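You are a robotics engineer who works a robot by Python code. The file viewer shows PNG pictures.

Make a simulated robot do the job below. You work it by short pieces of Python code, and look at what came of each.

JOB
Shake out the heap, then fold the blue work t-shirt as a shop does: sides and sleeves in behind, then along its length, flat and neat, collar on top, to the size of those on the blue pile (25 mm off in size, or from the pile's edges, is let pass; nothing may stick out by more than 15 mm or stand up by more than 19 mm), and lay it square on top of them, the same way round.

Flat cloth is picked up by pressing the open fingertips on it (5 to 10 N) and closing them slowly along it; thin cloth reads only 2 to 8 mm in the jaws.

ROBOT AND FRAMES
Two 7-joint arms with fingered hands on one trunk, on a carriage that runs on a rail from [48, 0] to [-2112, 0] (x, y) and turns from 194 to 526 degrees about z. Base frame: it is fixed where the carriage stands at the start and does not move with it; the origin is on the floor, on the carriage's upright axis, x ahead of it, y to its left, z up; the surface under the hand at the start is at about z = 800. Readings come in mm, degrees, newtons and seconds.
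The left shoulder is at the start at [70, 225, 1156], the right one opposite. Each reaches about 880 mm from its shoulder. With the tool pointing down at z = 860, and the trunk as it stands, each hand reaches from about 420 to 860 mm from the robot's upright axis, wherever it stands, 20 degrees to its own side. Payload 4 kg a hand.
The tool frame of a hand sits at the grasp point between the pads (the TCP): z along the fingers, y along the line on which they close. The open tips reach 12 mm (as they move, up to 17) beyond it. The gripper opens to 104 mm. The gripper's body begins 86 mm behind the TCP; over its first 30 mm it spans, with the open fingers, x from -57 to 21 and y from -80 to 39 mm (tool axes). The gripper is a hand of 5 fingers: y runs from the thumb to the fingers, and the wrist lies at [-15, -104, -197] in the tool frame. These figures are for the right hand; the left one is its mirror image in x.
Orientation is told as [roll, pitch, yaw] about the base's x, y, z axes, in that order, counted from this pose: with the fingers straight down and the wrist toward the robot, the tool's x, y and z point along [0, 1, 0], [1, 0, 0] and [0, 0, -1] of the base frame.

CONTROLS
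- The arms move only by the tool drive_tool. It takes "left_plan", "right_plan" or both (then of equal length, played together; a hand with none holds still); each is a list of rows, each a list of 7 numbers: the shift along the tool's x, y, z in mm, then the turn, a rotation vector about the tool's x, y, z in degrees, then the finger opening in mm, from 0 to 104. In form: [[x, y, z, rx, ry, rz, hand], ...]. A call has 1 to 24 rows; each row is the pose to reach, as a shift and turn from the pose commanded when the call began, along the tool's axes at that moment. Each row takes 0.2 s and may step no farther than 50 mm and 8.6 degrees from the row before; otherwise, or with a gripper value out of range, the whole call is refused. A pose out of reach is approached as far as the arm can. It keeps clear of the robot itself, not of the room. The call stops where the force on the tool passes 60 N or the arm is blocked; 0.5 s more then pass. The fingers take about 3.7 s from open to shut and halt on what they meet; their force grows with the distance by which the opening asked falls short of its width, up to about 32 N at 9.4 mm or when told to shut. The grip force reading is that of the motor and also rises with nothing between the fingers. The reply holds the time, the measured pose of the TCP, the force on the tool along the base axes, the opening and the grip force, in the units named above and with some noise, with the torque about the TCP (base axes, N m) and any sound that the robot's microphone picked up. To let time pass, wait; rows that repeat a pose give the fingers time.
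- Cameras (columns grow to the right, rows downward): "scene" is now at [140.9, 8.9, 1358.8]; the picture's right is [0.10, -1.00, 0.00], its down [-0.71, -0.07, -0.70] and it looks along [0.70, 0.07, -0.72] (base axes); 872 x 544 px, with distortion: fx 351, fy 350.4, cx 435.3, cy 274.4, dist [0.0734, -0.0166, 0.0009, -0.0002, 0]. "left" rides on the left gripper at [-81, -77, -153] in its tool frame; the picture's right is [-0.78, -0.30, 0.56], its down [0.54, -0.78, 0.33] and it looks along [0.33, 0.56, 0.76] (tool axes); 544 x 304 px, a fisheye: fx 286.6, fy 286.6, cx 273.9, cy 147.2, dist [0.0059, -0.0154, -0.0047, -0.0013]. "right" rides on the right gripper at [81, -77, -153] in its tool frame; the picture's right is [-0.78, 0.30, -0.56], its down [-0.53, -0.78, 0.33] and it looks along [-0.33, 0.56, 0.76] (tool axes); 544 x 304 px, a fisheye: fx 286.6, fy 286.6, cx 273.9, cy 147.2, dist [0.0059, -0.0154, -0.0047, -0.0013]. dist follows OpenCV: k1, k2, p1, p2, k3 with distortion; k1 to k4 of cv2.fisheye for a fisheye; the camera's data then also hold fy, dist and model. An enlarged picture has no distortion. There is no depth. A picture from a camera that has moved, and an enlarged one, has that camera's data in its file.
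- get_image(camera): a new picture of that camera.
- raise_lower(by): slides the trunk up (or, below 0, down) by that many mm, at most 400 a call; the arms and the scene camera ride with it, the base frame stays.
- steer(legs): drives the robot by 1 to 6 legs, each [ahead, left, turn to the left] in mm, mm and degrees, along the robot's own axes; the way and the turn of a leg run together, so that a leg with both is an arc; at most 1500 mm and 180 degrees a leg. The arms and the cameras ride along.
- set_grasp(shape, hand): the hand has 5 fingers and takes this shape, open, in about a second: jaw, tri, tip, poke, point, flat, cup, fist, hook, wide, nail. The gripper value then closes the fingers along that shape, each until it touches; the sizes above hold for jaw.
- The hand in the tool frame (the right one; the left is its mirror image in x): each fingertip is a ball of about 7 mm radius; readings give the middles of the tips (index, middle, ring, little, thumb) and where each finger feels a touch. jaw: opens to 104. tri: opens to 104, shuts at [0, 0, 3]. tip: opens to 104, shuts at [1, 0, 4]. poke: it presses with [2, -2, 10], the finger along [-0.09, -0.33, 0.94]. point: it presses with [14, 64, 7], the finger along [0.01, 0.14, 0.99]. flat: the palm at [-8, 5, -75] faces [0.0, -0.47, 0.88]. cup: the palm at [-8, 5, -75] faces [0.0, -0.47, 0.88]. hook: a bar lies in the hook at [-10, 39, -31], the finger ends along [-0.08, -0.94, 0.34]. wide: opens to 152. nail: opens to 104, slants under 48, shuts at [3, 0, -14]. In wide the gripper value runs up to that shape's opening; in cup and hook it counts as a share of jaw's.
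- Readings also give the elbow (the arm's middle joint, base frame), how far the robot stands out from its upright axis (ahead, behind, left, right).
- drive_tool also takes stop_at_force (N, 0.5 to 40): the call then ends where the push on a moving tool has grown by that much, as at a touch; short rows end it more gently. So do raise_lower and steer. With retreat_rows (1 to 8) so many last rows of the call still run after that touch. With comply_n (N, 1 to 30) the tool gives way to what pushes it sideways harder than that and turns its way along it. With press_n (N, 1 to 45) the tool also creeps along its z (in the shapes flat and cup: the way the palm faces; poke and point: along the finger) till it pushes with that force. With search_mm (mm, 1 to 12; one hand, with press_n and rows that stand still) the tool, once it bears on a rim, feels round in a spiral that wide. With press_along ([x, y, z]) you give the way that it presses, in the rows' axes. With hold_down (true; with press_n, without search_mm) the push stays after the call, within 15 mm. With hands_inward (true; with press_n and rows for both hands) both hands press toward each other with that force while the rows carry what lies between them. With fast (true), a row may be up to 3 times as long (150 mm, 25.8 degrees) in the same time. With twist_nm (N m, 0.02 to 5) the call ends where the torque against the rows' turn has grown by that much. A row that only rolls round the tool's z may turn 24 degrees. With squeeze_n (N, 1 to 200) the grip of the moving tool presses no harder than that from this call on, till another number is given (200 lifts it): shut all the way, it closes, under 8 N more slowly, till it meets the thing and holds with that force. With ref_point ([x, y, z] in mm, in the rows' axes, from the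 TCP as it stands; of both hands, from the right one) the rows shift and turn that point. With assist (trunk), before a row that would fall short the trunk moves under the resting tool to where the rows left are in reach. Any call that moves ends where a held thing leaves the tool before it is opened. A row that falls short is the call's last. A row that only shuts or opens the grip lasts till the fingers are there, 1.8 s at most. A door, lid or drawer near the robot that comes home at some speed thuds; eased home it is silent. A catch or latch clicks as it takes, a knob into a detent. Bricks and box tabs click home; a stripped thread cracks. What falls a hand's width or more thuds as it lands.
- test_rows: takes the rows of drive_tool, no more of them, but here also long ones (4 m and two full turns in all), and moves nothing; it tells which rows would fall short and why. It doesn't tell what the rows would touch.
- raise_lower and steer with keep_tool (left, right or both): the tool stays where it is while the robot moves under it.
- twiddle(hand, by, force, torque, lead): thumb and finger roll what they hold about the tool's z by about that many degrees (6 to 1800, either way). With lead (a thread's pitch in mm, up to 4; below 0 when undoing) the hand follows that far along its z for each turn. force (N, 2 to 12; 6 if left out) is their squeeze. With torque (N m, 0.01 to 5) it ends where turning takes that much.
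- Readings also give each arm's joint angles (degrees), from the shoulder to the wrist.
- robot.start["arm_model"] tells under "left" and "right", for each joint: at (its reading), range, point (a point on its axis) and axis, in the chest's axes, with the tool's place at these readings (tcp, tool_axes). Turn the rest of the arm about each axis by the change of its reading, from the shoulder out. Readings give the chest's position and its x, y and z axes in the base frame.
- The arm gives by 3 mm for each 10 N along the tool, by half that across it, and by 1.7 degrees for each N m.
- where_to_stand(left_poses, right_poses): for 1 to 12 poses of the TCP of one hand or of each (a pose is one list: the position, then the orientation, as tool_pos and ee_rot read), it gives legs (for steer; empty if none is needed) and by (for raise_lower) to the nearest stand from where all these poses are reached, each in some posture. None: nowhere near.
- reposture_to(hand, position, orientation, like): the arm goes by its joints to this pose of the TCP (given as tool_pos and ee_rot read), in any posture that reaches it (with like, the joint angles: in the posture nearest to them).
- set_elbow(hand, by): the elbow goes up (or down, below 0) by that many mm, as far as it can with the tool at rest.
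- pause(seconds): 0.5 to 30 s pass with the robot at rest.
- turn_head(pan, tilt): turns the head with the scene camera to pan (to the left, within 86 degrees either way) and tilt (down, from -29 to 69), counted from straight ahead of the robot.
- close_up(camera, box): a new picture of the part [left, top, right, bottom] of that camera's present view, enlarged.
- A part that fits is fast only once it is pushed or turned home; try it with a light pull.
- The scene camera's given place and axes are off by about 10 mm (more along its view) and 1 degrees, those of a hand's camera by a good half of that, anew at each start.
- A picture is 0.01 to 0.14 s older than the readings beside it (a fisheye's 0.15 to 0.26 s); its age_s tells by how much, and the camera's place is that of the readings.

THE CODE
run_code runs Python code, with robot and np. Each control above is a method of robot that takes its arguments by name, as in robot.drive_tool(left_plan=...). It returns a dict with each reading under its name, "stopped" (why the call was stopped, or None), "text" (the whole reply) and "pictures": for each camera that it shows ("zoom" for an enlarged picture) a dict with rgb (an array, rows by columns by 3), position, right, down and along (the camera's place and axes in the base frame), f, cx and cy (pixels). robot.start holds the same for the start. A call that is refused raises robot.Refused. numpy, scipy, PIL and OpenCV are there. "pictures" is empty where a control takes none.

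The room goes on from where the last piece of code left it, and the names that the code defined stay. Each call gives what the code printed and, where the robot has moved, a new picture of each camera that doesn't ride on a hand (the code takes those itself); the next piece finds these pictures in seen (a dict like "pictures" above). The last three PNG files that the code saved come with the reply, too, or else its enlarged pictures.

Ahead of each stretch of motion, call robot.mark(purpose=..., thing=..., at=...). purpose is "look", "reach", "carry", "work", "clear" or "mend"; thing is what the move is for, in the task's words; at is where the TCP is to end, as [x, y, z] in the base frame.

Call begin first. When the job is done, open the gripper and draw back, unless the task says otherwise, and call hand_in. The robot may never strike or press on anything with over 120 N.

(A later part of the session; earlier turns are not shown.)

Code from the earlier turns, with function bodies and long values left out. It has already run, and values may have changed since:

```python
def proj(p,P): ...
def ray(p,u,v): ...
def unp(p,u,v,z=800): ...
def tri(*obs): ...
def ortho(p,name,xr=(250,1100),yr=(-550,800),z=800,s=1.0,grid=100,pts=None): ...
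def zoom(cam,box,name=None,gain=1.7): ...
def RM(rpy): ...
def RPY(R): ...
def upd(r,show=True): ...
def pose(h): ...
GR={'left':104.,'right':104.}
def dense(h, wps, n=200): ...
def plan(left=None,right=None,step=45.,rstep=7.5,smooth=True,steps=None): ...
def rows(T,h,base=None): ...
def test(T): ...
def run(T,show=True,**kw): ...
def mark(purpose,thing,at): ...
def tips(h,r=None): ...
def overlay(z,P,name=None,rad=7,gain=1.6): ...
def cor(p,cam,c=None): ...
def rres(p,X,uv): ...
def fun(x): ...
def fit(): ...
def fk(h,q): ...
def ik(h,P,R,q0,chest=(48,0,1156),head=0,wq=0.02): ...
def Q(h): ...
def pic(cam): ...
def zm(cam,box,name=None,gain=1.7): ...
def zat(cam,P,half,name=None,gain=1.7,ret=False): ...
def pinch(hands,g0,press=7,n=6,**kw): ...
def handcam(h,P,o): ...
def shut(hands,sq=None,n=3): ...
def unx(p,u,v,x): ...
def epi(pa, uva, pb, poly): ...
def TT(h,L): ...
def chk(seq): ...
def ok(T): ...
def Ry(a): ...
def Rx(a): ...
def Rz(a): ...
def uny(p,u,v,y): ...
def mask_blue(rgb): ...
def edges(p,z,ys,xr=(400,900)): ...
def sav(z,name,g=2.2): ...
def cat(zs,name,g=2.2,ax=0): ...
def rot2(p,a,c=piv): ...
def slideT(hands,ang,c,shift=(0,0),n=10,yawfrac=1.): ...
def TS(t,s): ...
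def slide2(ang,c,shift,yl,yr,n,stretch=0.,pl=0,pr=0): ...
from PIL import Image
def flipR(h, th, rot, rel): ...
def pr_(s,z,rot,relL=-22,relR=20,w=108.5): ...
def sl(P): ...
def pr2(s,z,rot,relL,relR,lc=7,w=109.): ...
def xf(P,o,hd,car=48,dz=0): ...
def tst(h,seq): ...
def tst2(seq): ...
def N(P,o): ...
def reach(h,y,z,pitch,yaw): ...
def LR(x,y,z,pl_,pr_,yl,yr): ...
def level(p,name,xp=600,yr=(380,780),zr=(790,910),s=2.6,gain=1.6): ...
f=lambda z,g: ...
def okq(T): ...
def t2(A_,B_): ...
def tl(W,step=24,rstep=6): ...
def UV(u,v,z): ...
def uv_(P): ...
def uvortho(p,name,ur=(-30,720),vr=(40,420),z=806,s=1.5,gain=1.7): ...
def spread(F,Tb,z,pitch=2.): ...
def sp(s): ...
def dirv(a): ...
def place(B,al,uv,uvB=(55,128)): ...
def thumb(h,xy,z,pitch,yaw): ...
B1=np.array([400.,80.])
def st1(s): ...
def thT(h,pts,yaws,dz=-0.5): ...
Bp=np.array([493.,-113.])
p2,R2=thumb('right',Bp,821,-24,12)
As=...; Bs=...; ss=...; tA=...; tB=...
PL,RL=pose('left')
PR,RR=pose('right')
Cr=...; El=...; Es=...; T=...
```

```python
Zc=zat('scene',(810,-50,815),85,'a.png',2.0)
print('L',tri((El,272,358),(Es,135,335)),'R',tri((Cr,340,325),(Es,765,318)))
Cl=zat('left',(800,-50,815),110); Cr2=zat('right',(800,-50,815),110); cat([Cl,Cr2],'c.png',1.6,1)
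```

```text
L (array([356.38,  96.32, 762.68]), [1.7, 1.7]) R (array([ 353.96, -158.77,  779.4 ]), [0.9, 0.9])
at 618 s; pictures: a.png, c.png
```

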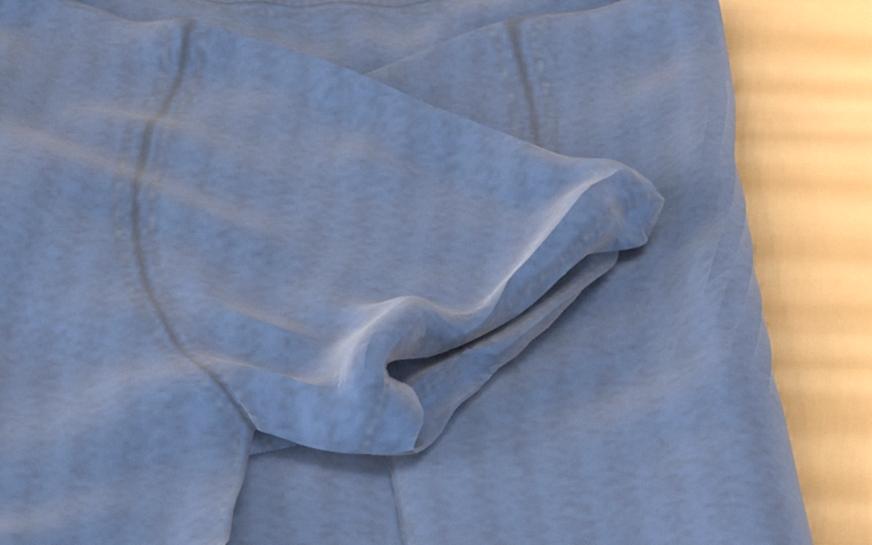

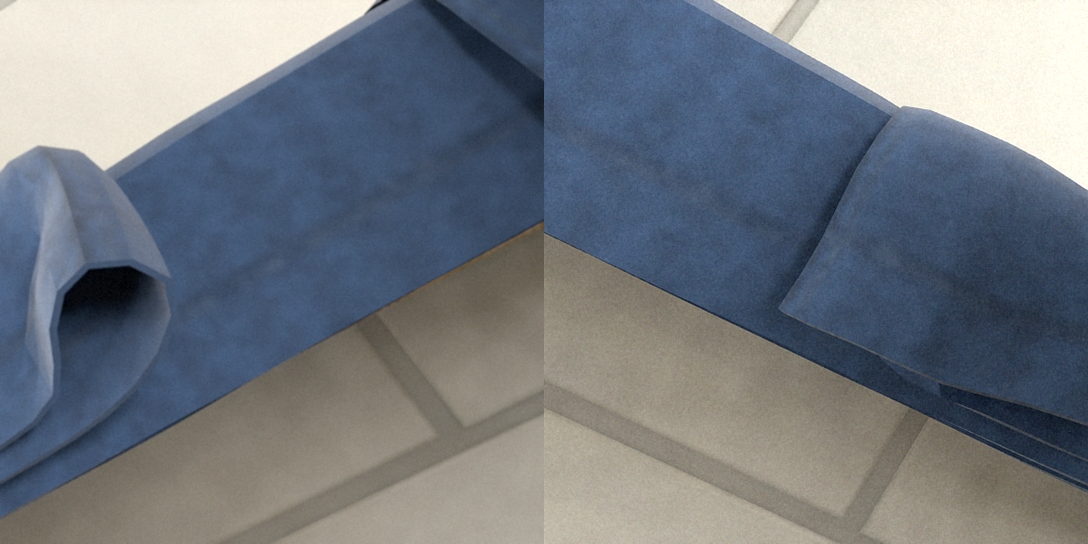

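```python
T=plan(left=[((332,84,787),(0,-80,-2),64),((373,82,787),None,64),((368,82,799),None,56),((360,82,806),None,44)],
       right=[((332,-137,796),(0,-80,2),62),((372,-138,796),None,62),((371,-138,803),None,54),((368,-138,808),None,44)],steps=[24,20,14,10],smooth=False)
if ok(T):
    r=run(T,False)
    if not r['stopped']:
        r=shut(['left','right'],22,3)
    El=zat('left',(360,70,800),75); Cr=zat('right',(360,-126,800),75); cat([El,Cr],'c.png',1.6,1)
    Es=zat('scene',(365,-28,800),115,'a.png',2.0)
```

```text
t 622.4 stopped: None
  left [359.8, 81.9, 806.5] [0.9, -80.2, -2.8] F [0.0, -0.5, -0.1] w 0.0 g 21.1 q [36.8, 29.7, -100.7, 92.5, -82.6, -94.8, 119.0] el [100.0, 375.0, 902.0]
  right [368.1, -138.0, 808.3] [0.3, -79.7, 1.9] F [-0.1, 0.6, 0.3] w 0.0 g 21.9 q [22.5, 37.2, -79.3, 94.8, -93.9, -79.8, 124.2] el [29.0, -416.0, 889.0]
at 622 s; pictures: scene, c.png, a.png
```

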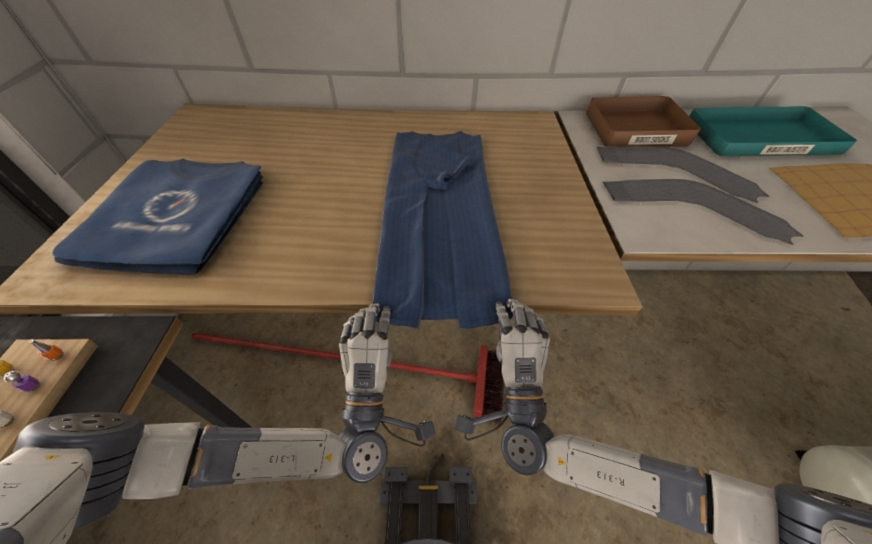

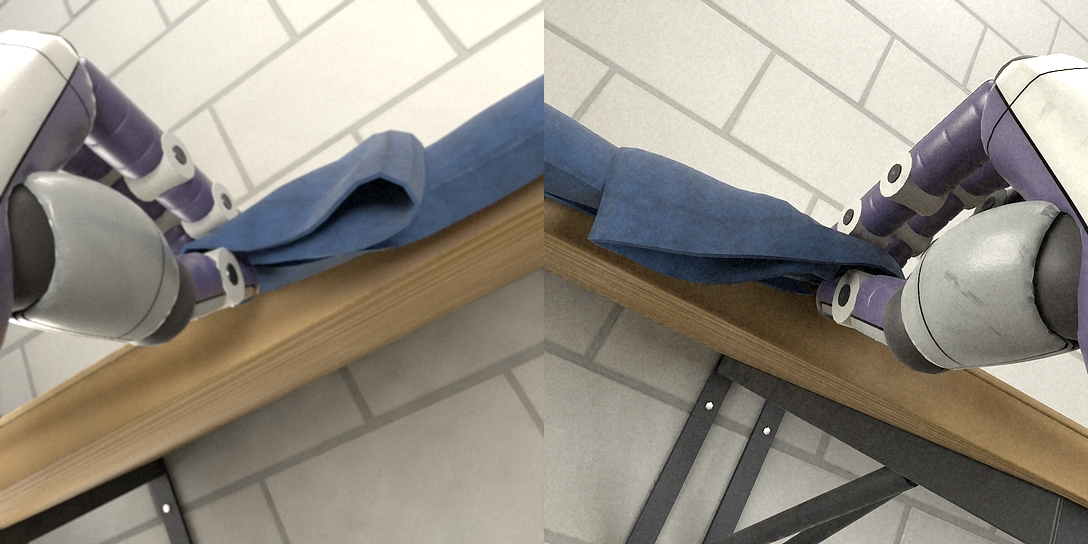

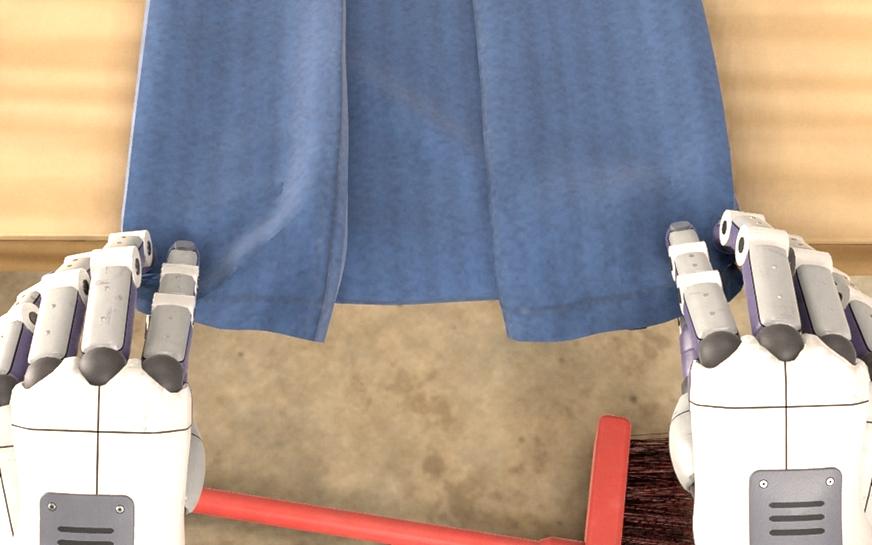

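```python
mark('work','blue work t-shirt (fold along its length)',(757,-135,833))
T=plan(left=[((358,84,822),(0,-74,-2),0)],right=[((364,-139,822),(0,-74,2),0)],step=16)
run(T,False)
r=upd(robot.steer(legs=[[-105,0,0]]),False); print(r['robot x, y, heading'],r['stopped'])
T=plan(left=[((255,87,900),(0,-56,-2),0),((275,89,1035),(0,-30,-3),0)],right=[((258,-136,900),(0,-56,2),0),((278,-134,1035),(0,-30,3),0)],step=30,rstep=6)
if not r['stopped'] and ok(T):
    r=run(T,False)
    if not r['stopped']:
        r=upd(robot.steer(legs=[[304,0,0]])); print(r['robot x, y, heading'])
        S1=pic('scene'); ortho(S1,'o.png',xr=(350,950),yr=(-300,250),z=806,s=1.5,grid=50)
        pl=pic('left'); prr=pic('right'); cat([pl,prr],'h.png',1.8,1)
```

```text
[-258.4, 1.2, -0.4] None
t 630.3 stopped: None
  left [572.4, 89.7, 1034.9] [0.2, -30.1, -3.1] F [-0.1, -0.6, -0.5] w 0.0 g 22.5 q [67.5, 37.7, -65.5, 134.3, 16.0, -96.6, 71.4] el [374.0, 417.0, 1049.0]
  right [576.0, -133.4, 1034.8] [-0.1, -30.0, 3.2] F [-0.2, 0.3, -0.7] w 0.0 g 22.3 q [55.9, 41.7, -51.5, 135.8, 16.3, -92.2, 61.2] el [334.0, -440.0, 1010.0]
[40.4, 3.9, -0.5]
at 631 s; pictures: scene, o.png, h.png
```

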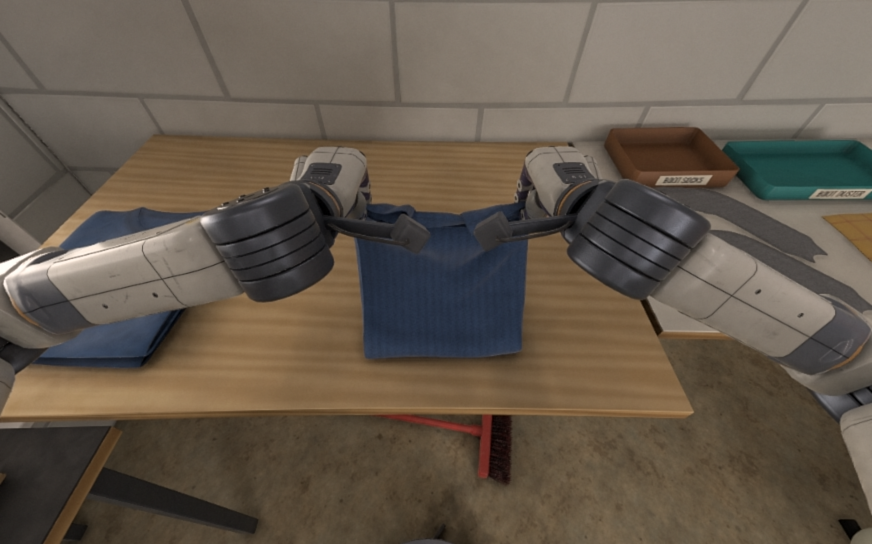

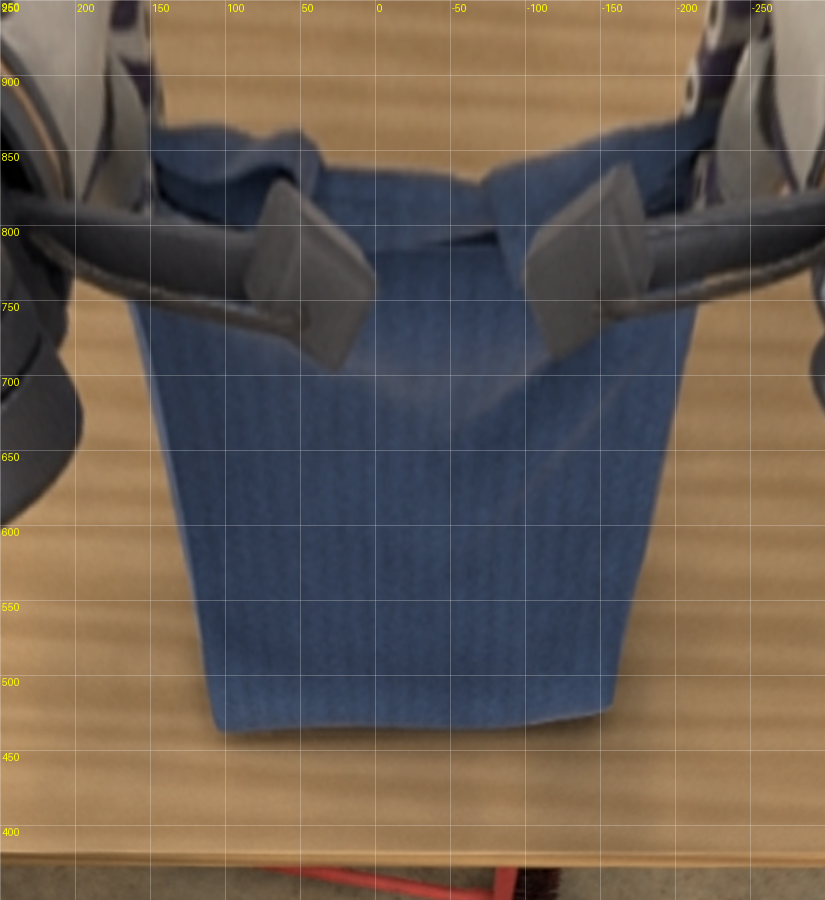

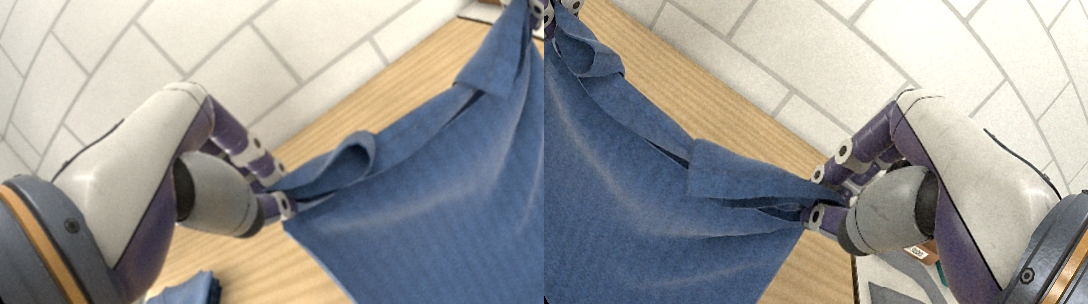

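```python
T=plan(left=[((670,90,985),(0,-8,-3),0),((748,90,890),(0,10,-3),0)],right=[((674,-135,985),(0,-8,3),0),((752,-135,890),(0,10,3),0)],step=26,rstep=6)
if ok(T):
    r=run(T)
    S1=zm('scene',[330,150,560,380]); ortho(S1,'o.png',xr=(400,950),yr=(-300,250),z=806,s=1.6,grid=50)
    pl=pic('left'); prr=pic('right'); Image.fromarray(np.clip(np.vstack([pl['rgb'],prr['rgb']])*1.7,0,255).astype(np.uint8)).resize((979,1094),Image.LANCZOS).save('h.png')
```

```text
t 635.3 stopped: None
  left [747.4, 89.8, 889.2] [-0.1, 10.0, -3.1] F [-0.2, -0.6, -0.4] w 0.0 g 22.2 q [71.8, 16.5, -63.5, 63.7, 48.2, -78.7, 38.1] el [429.0, 303.0, 1054.0]
  right [751.6, -135.2, 890.0] [0.1, 9.8, 3.0] F [0.2, 0.2, -0.4] w 0.0 g 21.2 q [67.7, 18.5, -54.3, 64.4, 43.9, -80.7, 31.2] el [416.0, -319.0, 1035.0]
at 636 s; pictures: scene, o.png, h.png
```

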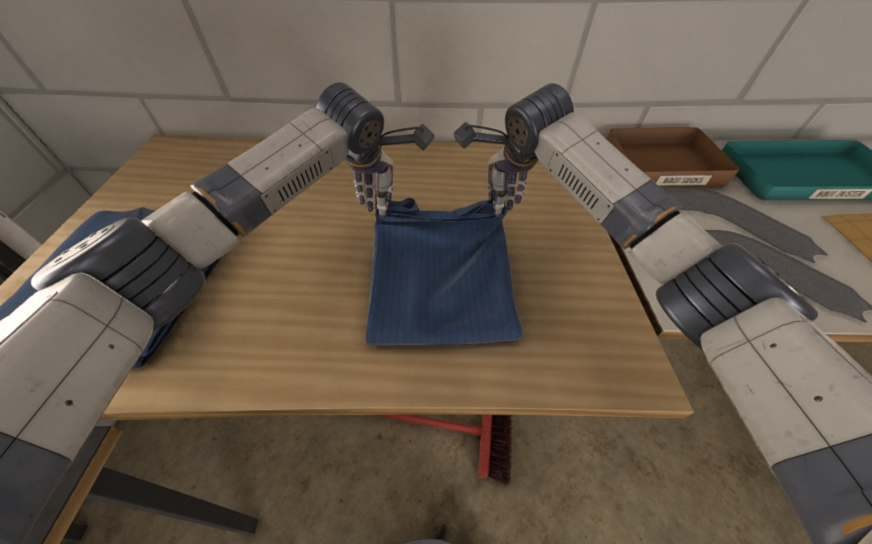

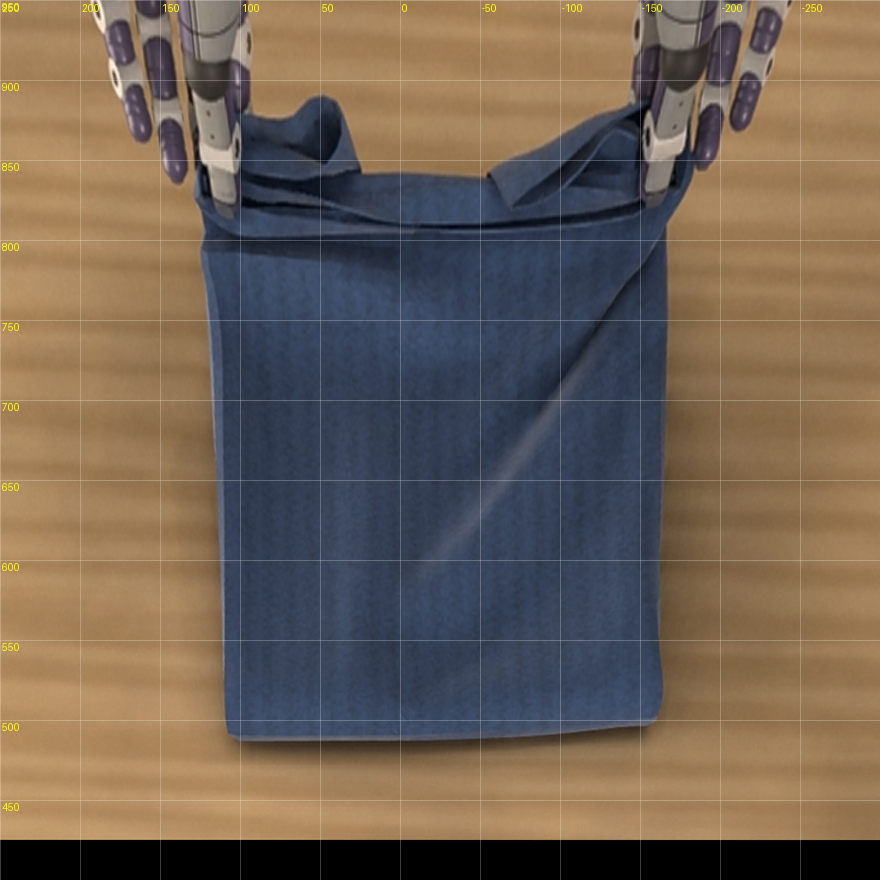

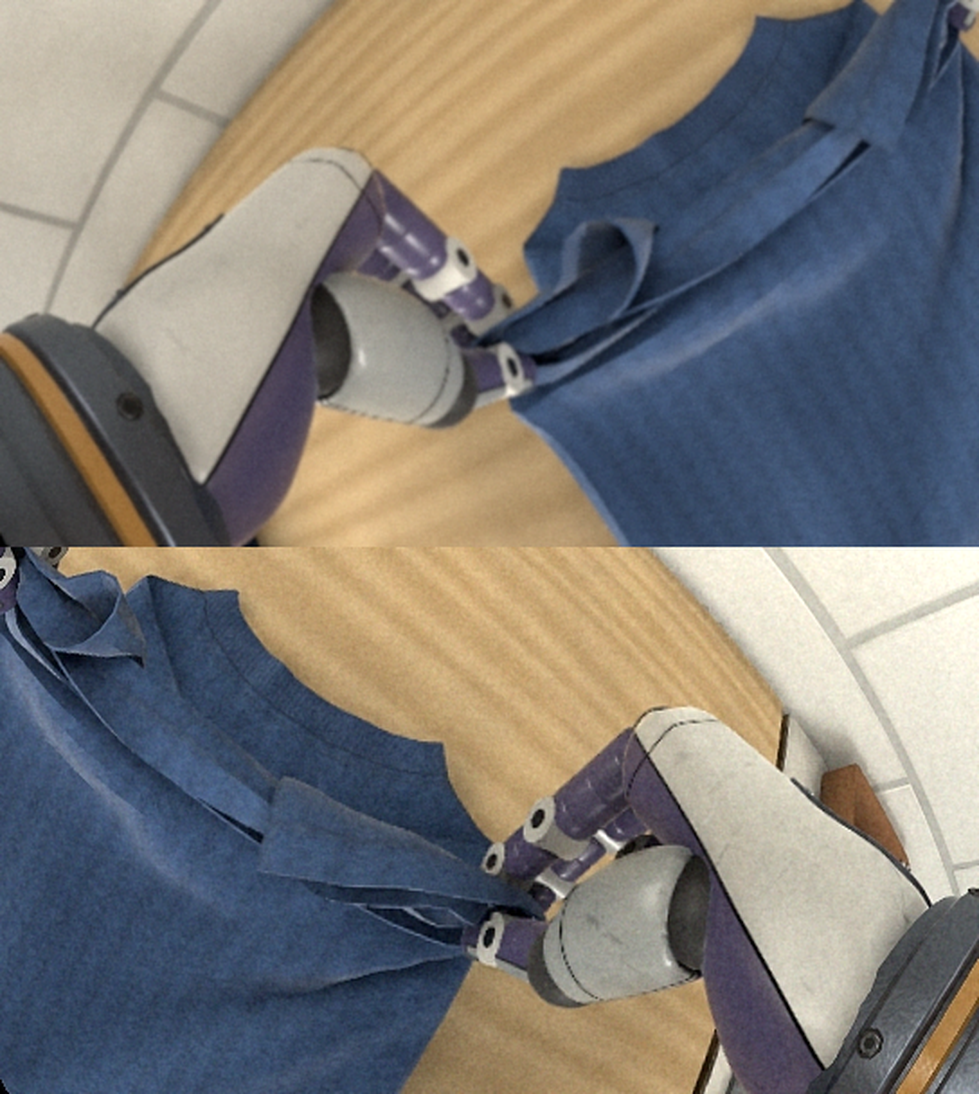

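```python
k=1.8
for nm,p,uv in [('L tip',pl,(562,168)),('R tip',pl,(755,15)),('L corner',pl,(524,245)),('L tip',prr,(238,44)),('R tip',prr,(443,196)),('L corner',prr,(148,29))]:
    print(nm,unp(p,uv[0]/k,uv[1]/k,805).round())
print(tri((pl,562/k,168/k),(prr,238/k,44/k)),tri((pl,755/k,15/k),(prr,443/k,196/k)),tri((pl,524/k,245/k),(prr,148/k,29/k)))
Za=zat('scene',(745,-22,875),100,'a.png',2.0)
El=zat('left',(745,45,885),75); Cr=zat('right',(750,-90,885),75); cat([El,Cr],'c.png',1.7,1)
```

```text
L tip [840.  44. 805.]
R tip [ 839. -100.  805.]
L corner [817.  86. 805.]
L tip [837.  42. 805.]
R tip [ 840. -101.  805.]
L corner [812.  90. 805.]
(array([841.24,  44.35, 800.31]), [0.9, 0.9]) (array([ 841.85, -102.01,  800.93]), [0.0, 0.0]) (array([807.05,  81.58, 819.81]), [1.8, 1.8])
at 640 s; pictures: a.png, c.png
```

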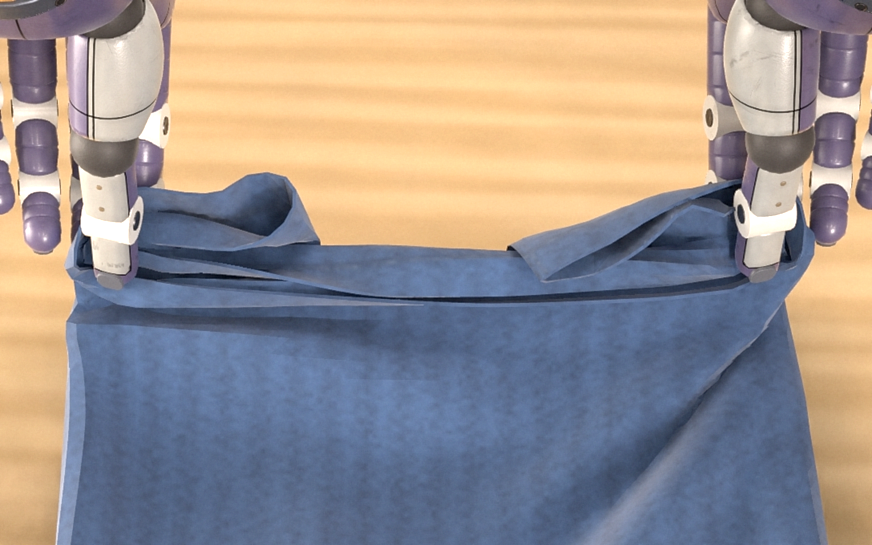

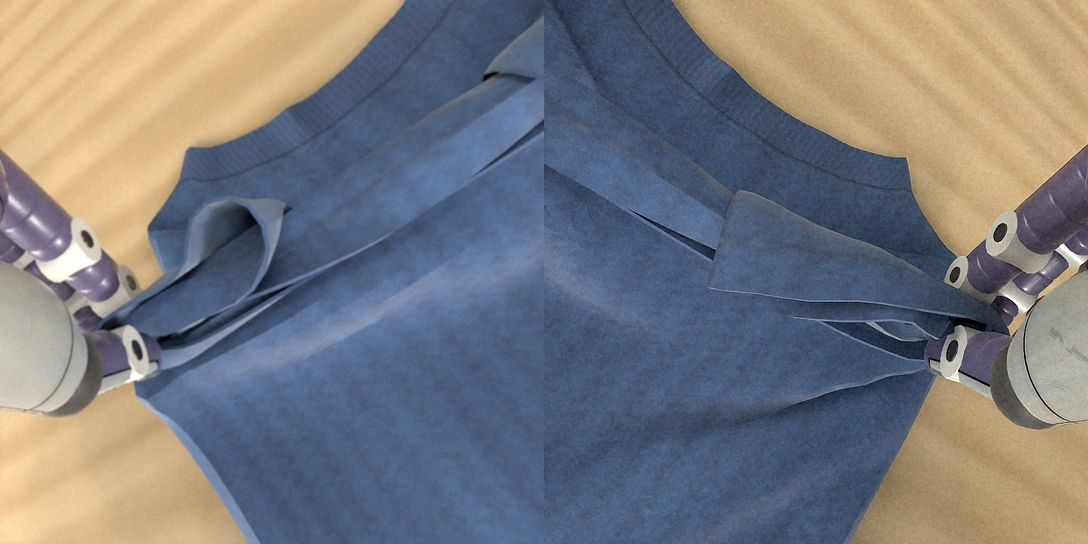

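```python
T=plan(left=[((768,87,860),(0,14,-3),0),((777,84,836),(0,15,-3),0)],right=[((771,-136,860),(0,14,3),0),((779,-138,836),(0,15,3),0)],steps=[16,12],smooth=False)
if ok(T):
    run(T,True)
    El=zat('left',(780,45,830),75); Cr=zat('right',(780,-100,830),75); cat([El,Cr],'c.png',1.7,1)
    S1=zm('scene',[330,170,560,380]); ortho(S1,'o.png',xr=(440,900),yr=(-250,200),z=815,s=2.0,grid=50)
```

```text
t 644.5 stopped: None
  left [776.7, 84.6, 836.8] [0.0, 14.8, -3.1] F [-0.2, -0.5, -0.1] w 0.0 g 21.4 q [72.7, 6.0, -63.2, 39.2, 50.1, -71.6, 27.3] el [439.0, 242.0, 1056.0]
  right [778.5, -138.2, 836.7] [-0.4, 15.2, 2.9] F [-0.2, 0.3, 0.4] w 0.0 g 22.1 q [69.9, 9.7, -54.6, 41.2, 45.2, -73.9, 21.3] el [431.0, -268.0, 1043.0]
at 645 s; pictures: scene, c.png, o.png
```

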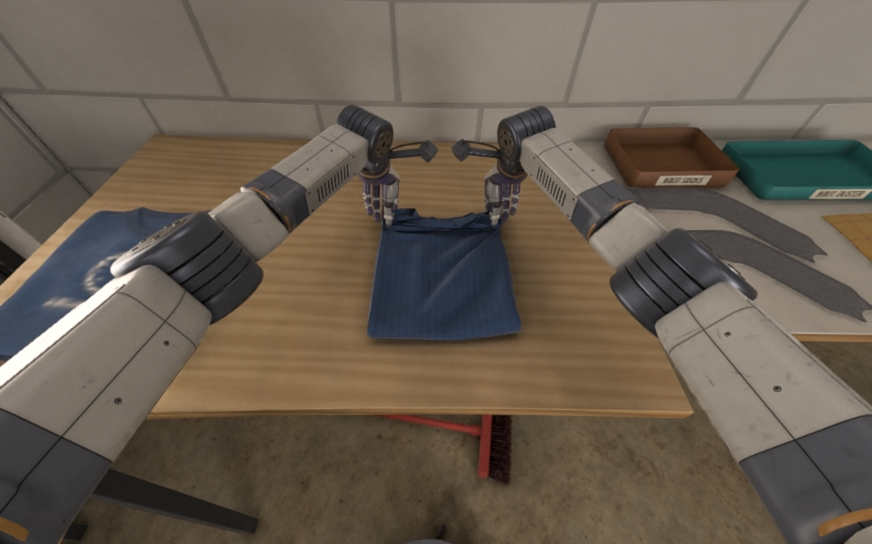

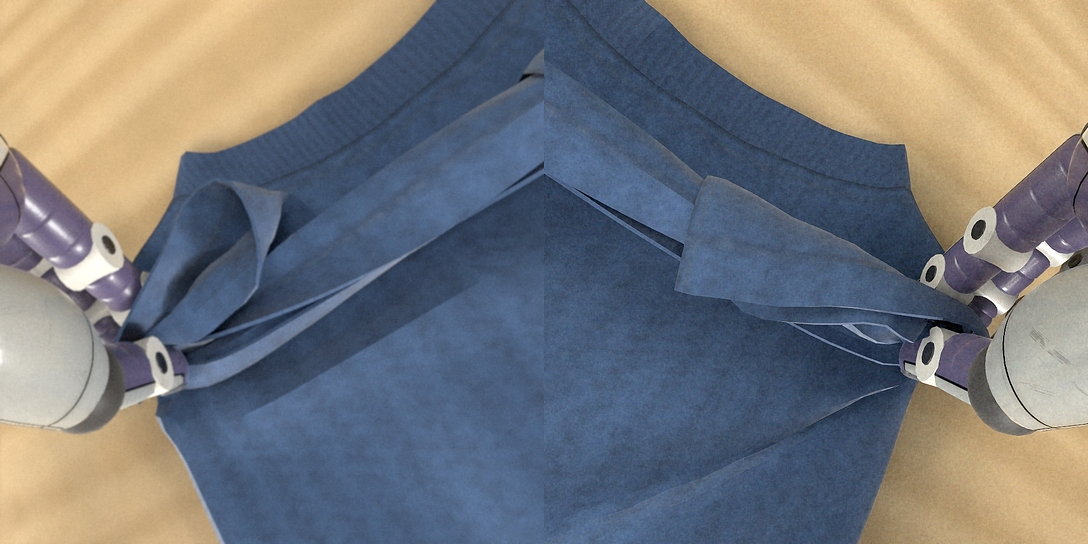

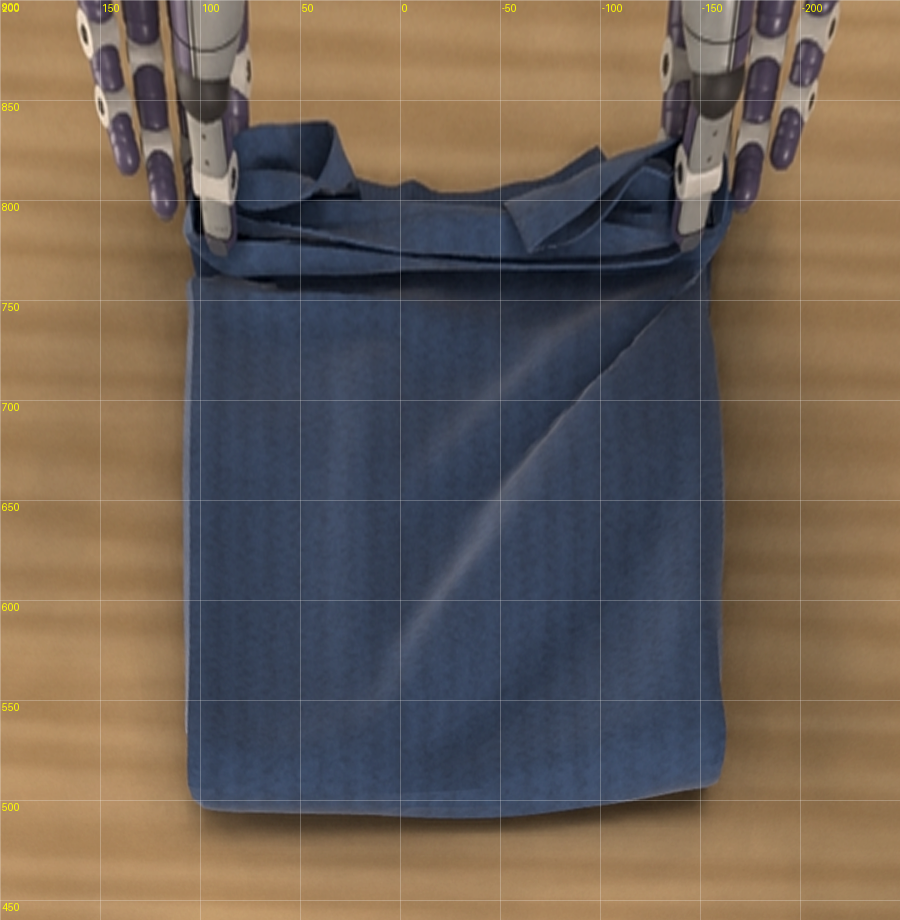

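```python
print(unp(El,183,152,803).round(),unp(Cr,361,145,803).round())
mark('clear','blue work t-shirt (let the hem go and lay it flat)',(850,-125,880))
T=plan(left=[((784,84,836),(0,12,-3),14),((795,83,834),(0,6,-3),24),((820,78,833),(0,-3,-3),24),((852,72,832),(0,-10,-3),24),((850,80,885),(0,-12,-3),30)],
       right=[((785,-138,836),(0,12,3),14),((796,-137,834),(0,6,3),24),((821,-132,833),(0,-3,3),24),((853,-126,832),(0,-10,3),24),((851,-134,885),(0,-12,3),30)],steps=[2.5,5.5,12,13,26],rstep=6,smooth=False)
if ok(T):
    run(T,True)
    El=zat('left',(790,30,820),100); Cr=zat('right',(790,-85,820),100); cat([El,Cr],'c.png',1.7,1)
    S1=zm('scene',[330,170,560,380]); ortho(S1,'o.png',xr=(440,900),yr=(-250,200),z=815,s=2.0,grid=50)
```

```text
[841.  44. 803.] [ 840. -102.  803.]
t 648.8 stopped: None
  left [850.6, 80.0, 884.9] [0.3, -11.6, -2.7] F [0.2, -0.4, -0.3] w 31.4 g 0.1 q [72.0, 10.4, -66.6, 48.8, 33.7, -52.6, 41.3] el [435.0, 267.0, 1052.0]
  right [851.3, -134.6, 885.0] [0.4, -12.1, 3.0] F [0.4, 0.2, -0.3] w 28.0 g 0.1 q [67.3, 14.7, -55.9, 52.3, 31.8, -52.8, 32.5] el [421.0, -297.0, 1030.0]
at 649 s; pictures: scene, c.png, o.png
```

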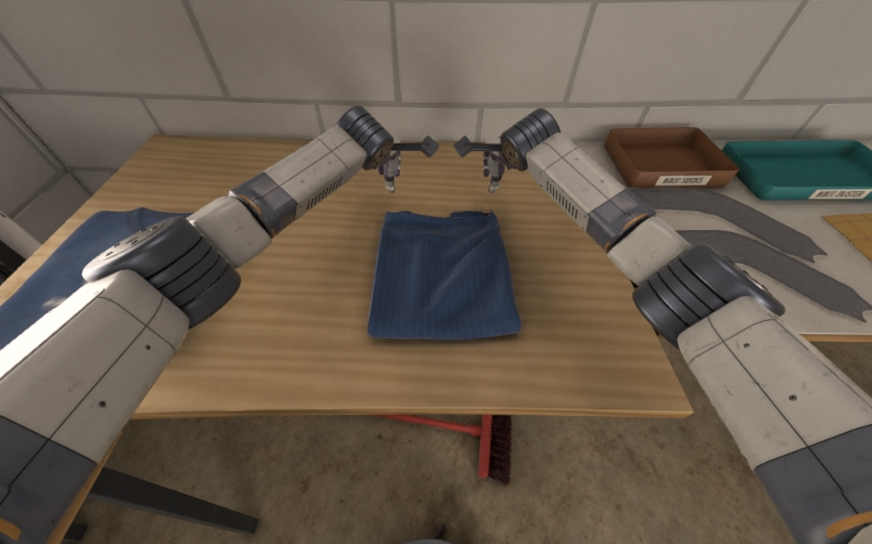

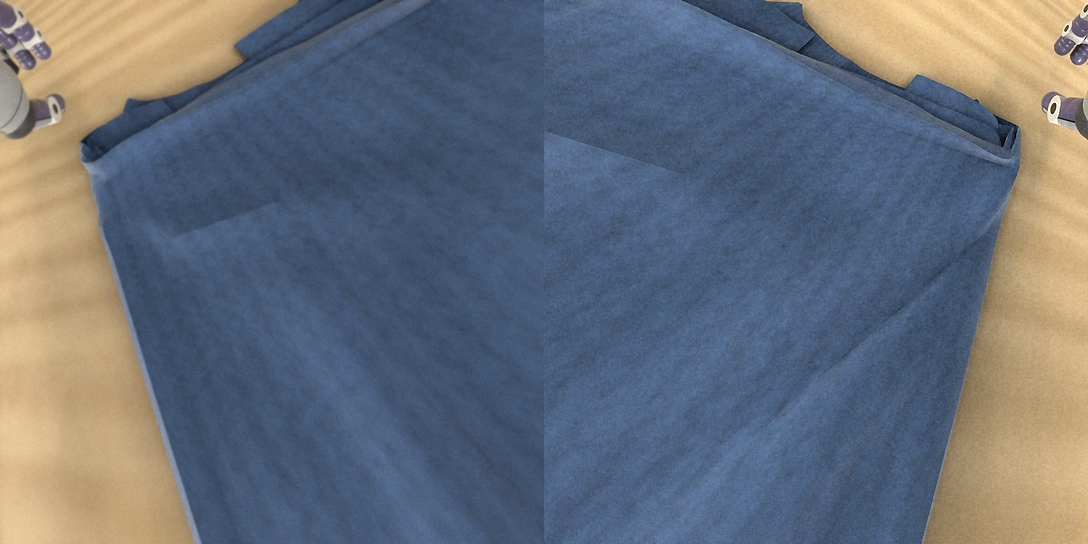

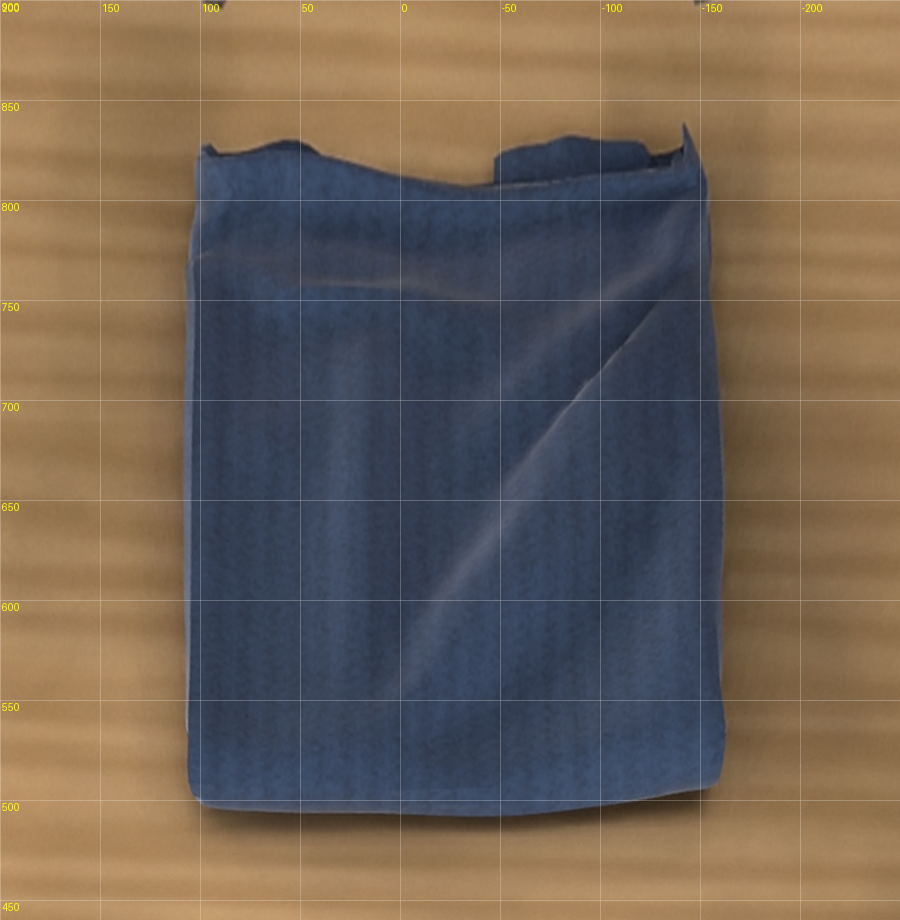

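```python
Za=zat('scene',(800,-27,820),100,'a.png',2.0)
El=zat('left',(815,50,820),60); Cr=zat('right',(815,-105,820),60); cat([El,Cr],'c.png',1.7,1)
```

```text
at 649 s; pictures: a.png, c.png
```

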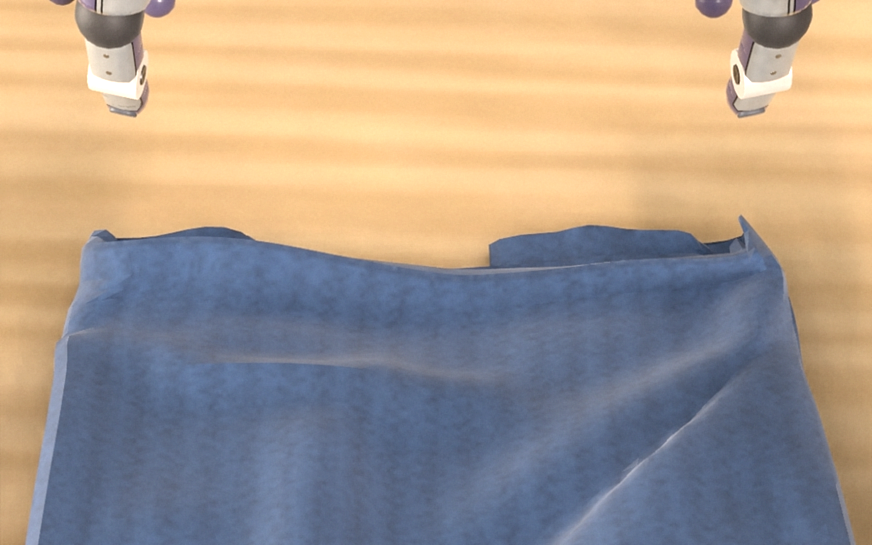

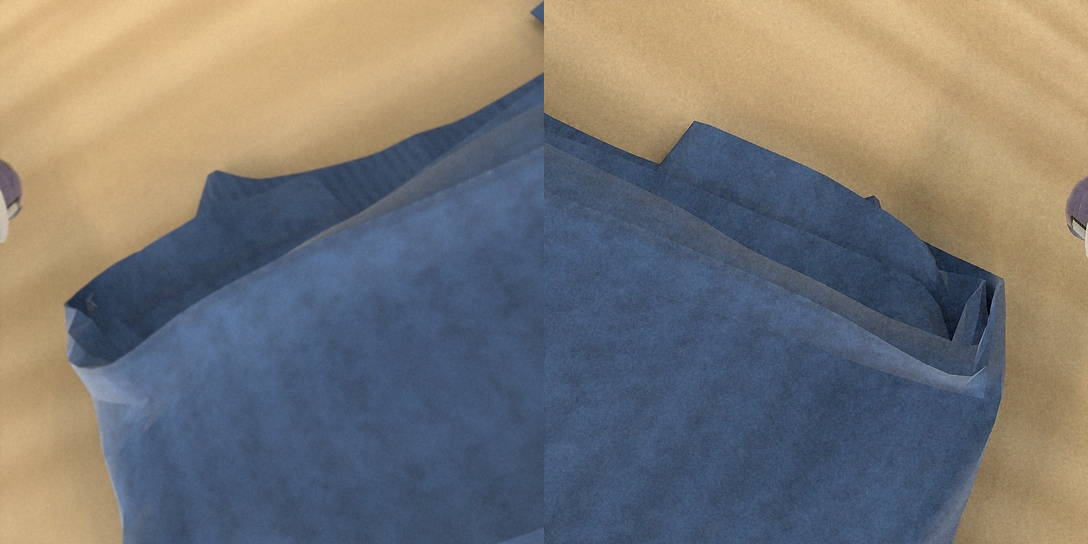

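```python
print('R flap corner',tri((Za,490,243),(Cr,695-544,122)))
print('R hem corner',tri((Za,742,215),(Cr,1003-544,278)))
print('R front edge',tri((Za,752,252),(Cr,975-544,380)))
print('L hem corner',tri((Za,97,231),(El,66,305)))
print('L front edge',tri((Za,110,240),(El,100,368)))
print('L tip',unp(El,215,171,803),'R tip',unp(Cr,874-544,196,803))
Zf=zat('scene',(500,-27,815),110,'a.png',2.0)
```

```text
R flap corner (array([833.6 , -48.71, 804.76]), [0.4, 0.4])
R hem corner (array([ 827.37, -140.65,  824.49]), [0.6, 0.6])
R front edge (array([ 798.76, -140.08,  831.02]), [0.3, 0.3])
L hem corner (array([819.29,  97.1 , 821.96]), [0.6, 0.6])
L front edge (array([795.89,  88.29, 836.74]), [0.5, 0.5])
L tip [840.95  43.67 803.  ] R tip [ 840.27 -101.93  803.  ]
at 649 s; pictures: a.png
```

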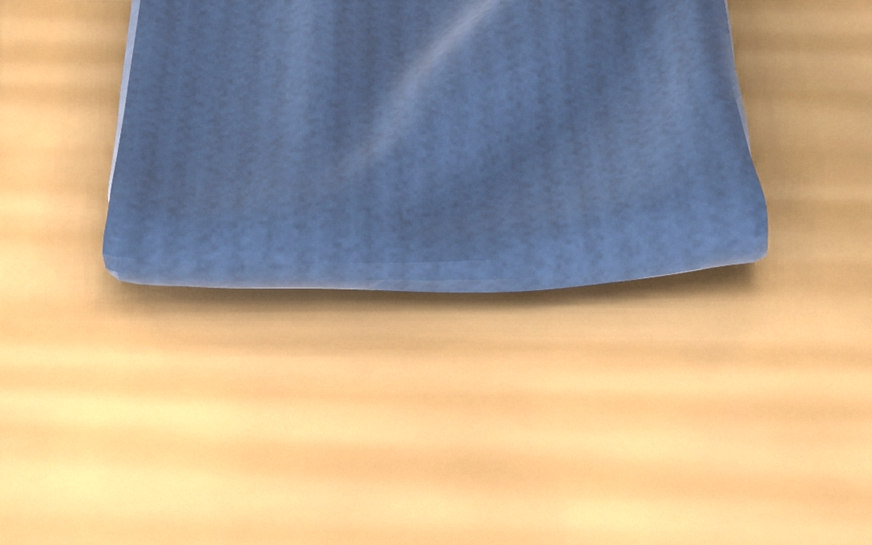

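```python
def PP(x,z,rot,rl,rr,yc=None,w=106.,th=-2.):
    if yc is None: yc=565-(x-461)*0.031
    l_=np.array([-np.sin(np.radians(th)),np.cos(np.radians(th))]); c=np.array([x,yc])
    return (np.r_[c+l_*w,z],flipR('left',th,rot,rl)),(np.r_[c-l_*w,z],flipR('right',th,rot,rr))
for rl,rr in [(22,42),(28,48)]:
  print('rel',rl,rr)
  seq=[((-148,0,1148),25,((500,256,900),(0,-45,rl)),((500,44,900),(0,-45,rr))),
     ((-148,0,1148),25,*PP(310,800,0,rl,rr,150,th=0)),((-148,0,1148),25,*PP(370,810,0,rl,rr,150,th=0)),
     ((-148,0,1148),25,*PP(430,960,25,rl,rr,150,th=0)),((-148,0,1148),25,*PP(480,1170,40,rl,rr,180,th=0)),
     ((48,0,1148),32,*PP(480,1190,40,rl,rr)),((48,0,1148),32,*PP(560,1130,48,rl,rr)),((48,0,1148),22,*PP(660,1040,55,rl,rr)),
     ((48,0,1148),20,*PP(720,940,62,rl,rr)),((48,0,1148),20,*PP(740,882,68,rl,rr)),((48,0,1050),20,*PP(790,880,45,rl,rr))]
  chk(seq)
```

```text
rel 22 42
 l q[55, 12, -74, 86, -25, -66, 82] e0 el[51, 396, 957] wr[297, 190, 966] r q[14, 51, -27, 114, 0, -24, 52] e0 el[183, -381, 939] wr[351, -110, 966]
 l q[34, 23, -95, 87, -85, -90, 118] e0 el[-68, 413, 881] wr[107, 190, 731] r q[-27, 2, -1, 102, -18, 45, 21] e0 el[-109, -244, 837] wr[162, -109, 731]
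 l q[38, 18, -93, 79, -81, -85, 121] e0 el[-32, 395, 887] wr[167, 190, 741] r q[-19, 5, 0, 98, -17, 41, 25] e0 el[-59, -242, 821] wr[222, -109, 741]
 l q[56, 21, -81, 105, -34, -75, 78] e0 el[22, 444, 972] wr[217, 190, 983] r q[-8, 26, -5, 128, -1, -19, 43] e0 el[54, -318, 842] wr[267, -109, 960]
 l q[83, 16, -65, 96, 13, -79, 48] e0 el[88, 442, 1118] wr[281, 220, 1248] r q[42, 33, -10, 127, 27, -71, 49] e0 el[274, -251, 946] wr[323, -79, 1212]
 l q[79, 58, -53, 89, 63, -40, 4] e0 el[0, 567, 1122] wr[282, 612, 1268] r q[64, -16, -51, 94, -25, -90, 71] e0 el[418, 96, 1018] wr[314, 311, 1232]
 l q[81, 45, -58, 74, 59, -42, -1] e0 el[82, 554, 1118] wr[375, 609, 1235] r q[59, -10, -45, 90, -19, -80, 74] e0 el[436, 63, 990] wr[401, 308, 1194]
 l q[78, 43, -61, 60, 57, -39, -4] e0 el[183, 535, 1102] wr[489, 605, 1167] r q[60, -15, -44, 65, -12, -57, 78] e0 el[425, 22, 998] wr[510, 305, 1122]
 l q[77, 28, -62, 31, 64, -32, -22] e0 el[272, 474, 1088] wr[566, 603, 1087] r q[62, -19, -43, 39, -8, -37, 80] e0 el[419, 27, 1014] wr[581, 302, 1038]
 l q[79, 15, -56, 7, 70, -28, -40] e18 el[319, 418, 1093] wr[585, 589, 1042] r q[74, -22, -84, 13, 30, -21, 94] e3 el[419, 51, 1064] wr[610, 299, 993]
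 l q[80, 15, -36, 7, 84, -16, -65] e15 el[321, 419, 1011] wr[588, 592, 974] r q[79, -22, -90, 12, -7, -19, 123] e5 el[425, 53, 990] wr[625, 297, 936]
rel 28 48
 l q[56, 9, -77, 83, -25, -73, 85] e0 el[65, 382, 964] wr[305, 169, 966] r q[16, 55, -29, 112, 11, -16, 44] e0 el[191, -391, 957] wr[368, -125, 966]
 l q[37, 20, -100, 85, -79, -98, 115] e0 el[-44, 402, 885] wr[115, 170, 731] r q[-25, 14, -8, 101, -6, 45, 17] e0 el[-67, -298, 840] wr[179, -124, 731]
 l q[41, 14, -97, 76, -75, -93, 117] e0 el[-11, 382, 892] wr[175, 170, 741] r q[-17, 17, -7, 97, -5, 42, 20] e0 el[-19, -293, 830] wr[239, -124, 741]
 l q[59, 18, -84, 103, -34, -82, 77] e0 el[39, 431, 978] wr[225, 170, 980] r q[-8, 31, -4, 126, 11, -13, 38] e0 el[65, -338, 855] wr[282, -124, 953]
 l q[83, 13, -66, 95, 8, -84, 47] e0 el[99, 427, 1118] wr[287, 200, 1243] r q[39, 37, -9, 125, 33, -62, 50] e0 el[266, -276, 947] wr[336, -94, 1202]
 l q[79, 58, -54, 93, 50, -42, 13] e0 el[1, 567, 1122] wr[288, 591, 1263] r q[61, -14, -49, 97, -24, -84, 72] e0 el[421, 84, 1000] wr[326, 296, 1222]
 l q[80, 45, -60, 78, 47, -43, 8] e0 el[82, 554, 1116] wr[380, 588, 1229] r q[56, -8, -44, 93, -17, -74, 75] e0 el[437, 50, 974] wr[412, 293, 1181]
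 l q[77, 43, -62, 64, 44, -40, 6] e0 el[182, 535, 1098] wr[493, 584, 1160] r q[57, -13, -44, 67, -10, -50, 78] e0 el[426, 9, 984] wr[519, 290, 1108]
 l q[76, 29, -65, 37, 49, -31, -6] e0 el[265, 480, 1083] wr[569, 582, 1080] r q[60, -17, -42, 41, -6, -31, 80] e0 el[421, 15, 1000] wr[588, 288, 1023]
 l q[78, 14, -59, 7, 61, -25, -31] e11 el[324, 410, 1090] wr[593, 574, 1035] r q[69, -22, -52, 13, 9, -15, 84] e0 el[417, 46, 1048] wr[618, 286, 978]
 l q[80, 14, -44, 7, 75, -10, -50] e8 el[326, 411, 1008] wr[598, 576, 969] r q[77, -22, -80, 8, -35, -12, 142] e3 el[424, 52, 984] wr[637, 284, 925]
at 649 s; pictures: none, as the robot has not moved
```

```python
Cp=np.array([665.,-27.])
def pk(C,thd,a_,l_): return np.array(C)+a_*dirv(thd)+l_*dirv(thd+90)
pl_,RLp=thumb('left',pk(Cp,0,110,102),836,-24,-15); pr_2,RRp=thumb('right',pk(Cp,0,-143,-105),836,-24,-5)
T=plan(left=[(pl_+[6,0,20],RLp,45),(pl_,RLp,45)],right=[(pr_2+[20,0,24],RRp,45),(pr_2,RRp,45)],steps=[42,14])
mark('work','blue work t-shirt (turn the folded shirt round)',pr_2)
if ok(T):
    run(T,False)
    rw=[[0,0,0,0,0,0,45.]]*14
    r=upd(robot.drive_tool(left_plan=rw,right_plan=rw,press_n=4.5,press_along=(RRp.T@np.array([0,0,-1.])).tolist())); print([tips(h)[4].round(1) for h in ('left','right')])
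```

```text
t 655.3 stopped: None
  left [800.0, 66.3, 831.8] [0.0, -24.3, -15.2] F [0.3, -0.4, 3.7] w 44.8 g 0.1 q [58.6, 22.1, -67.8, 70.6, 17.9, -38.3, 49.8] el [391.0, 334.0, 987.0]
  right [548.9, -133.1, 831.8] [-0.3, -24.0, -4.9] F [1.0, -0.3, 3.9] w 42.8 g 0.0 q [32.3, 39.6, -63.8, 126.7, -12.0, -84.5, 73.8] el [262.0, -429.0, 922.0]
[array([776. ,  72.7, 817.5]), array([ 523.6, -131.4,  817.1])]
at 655 s; pictures: scene
```

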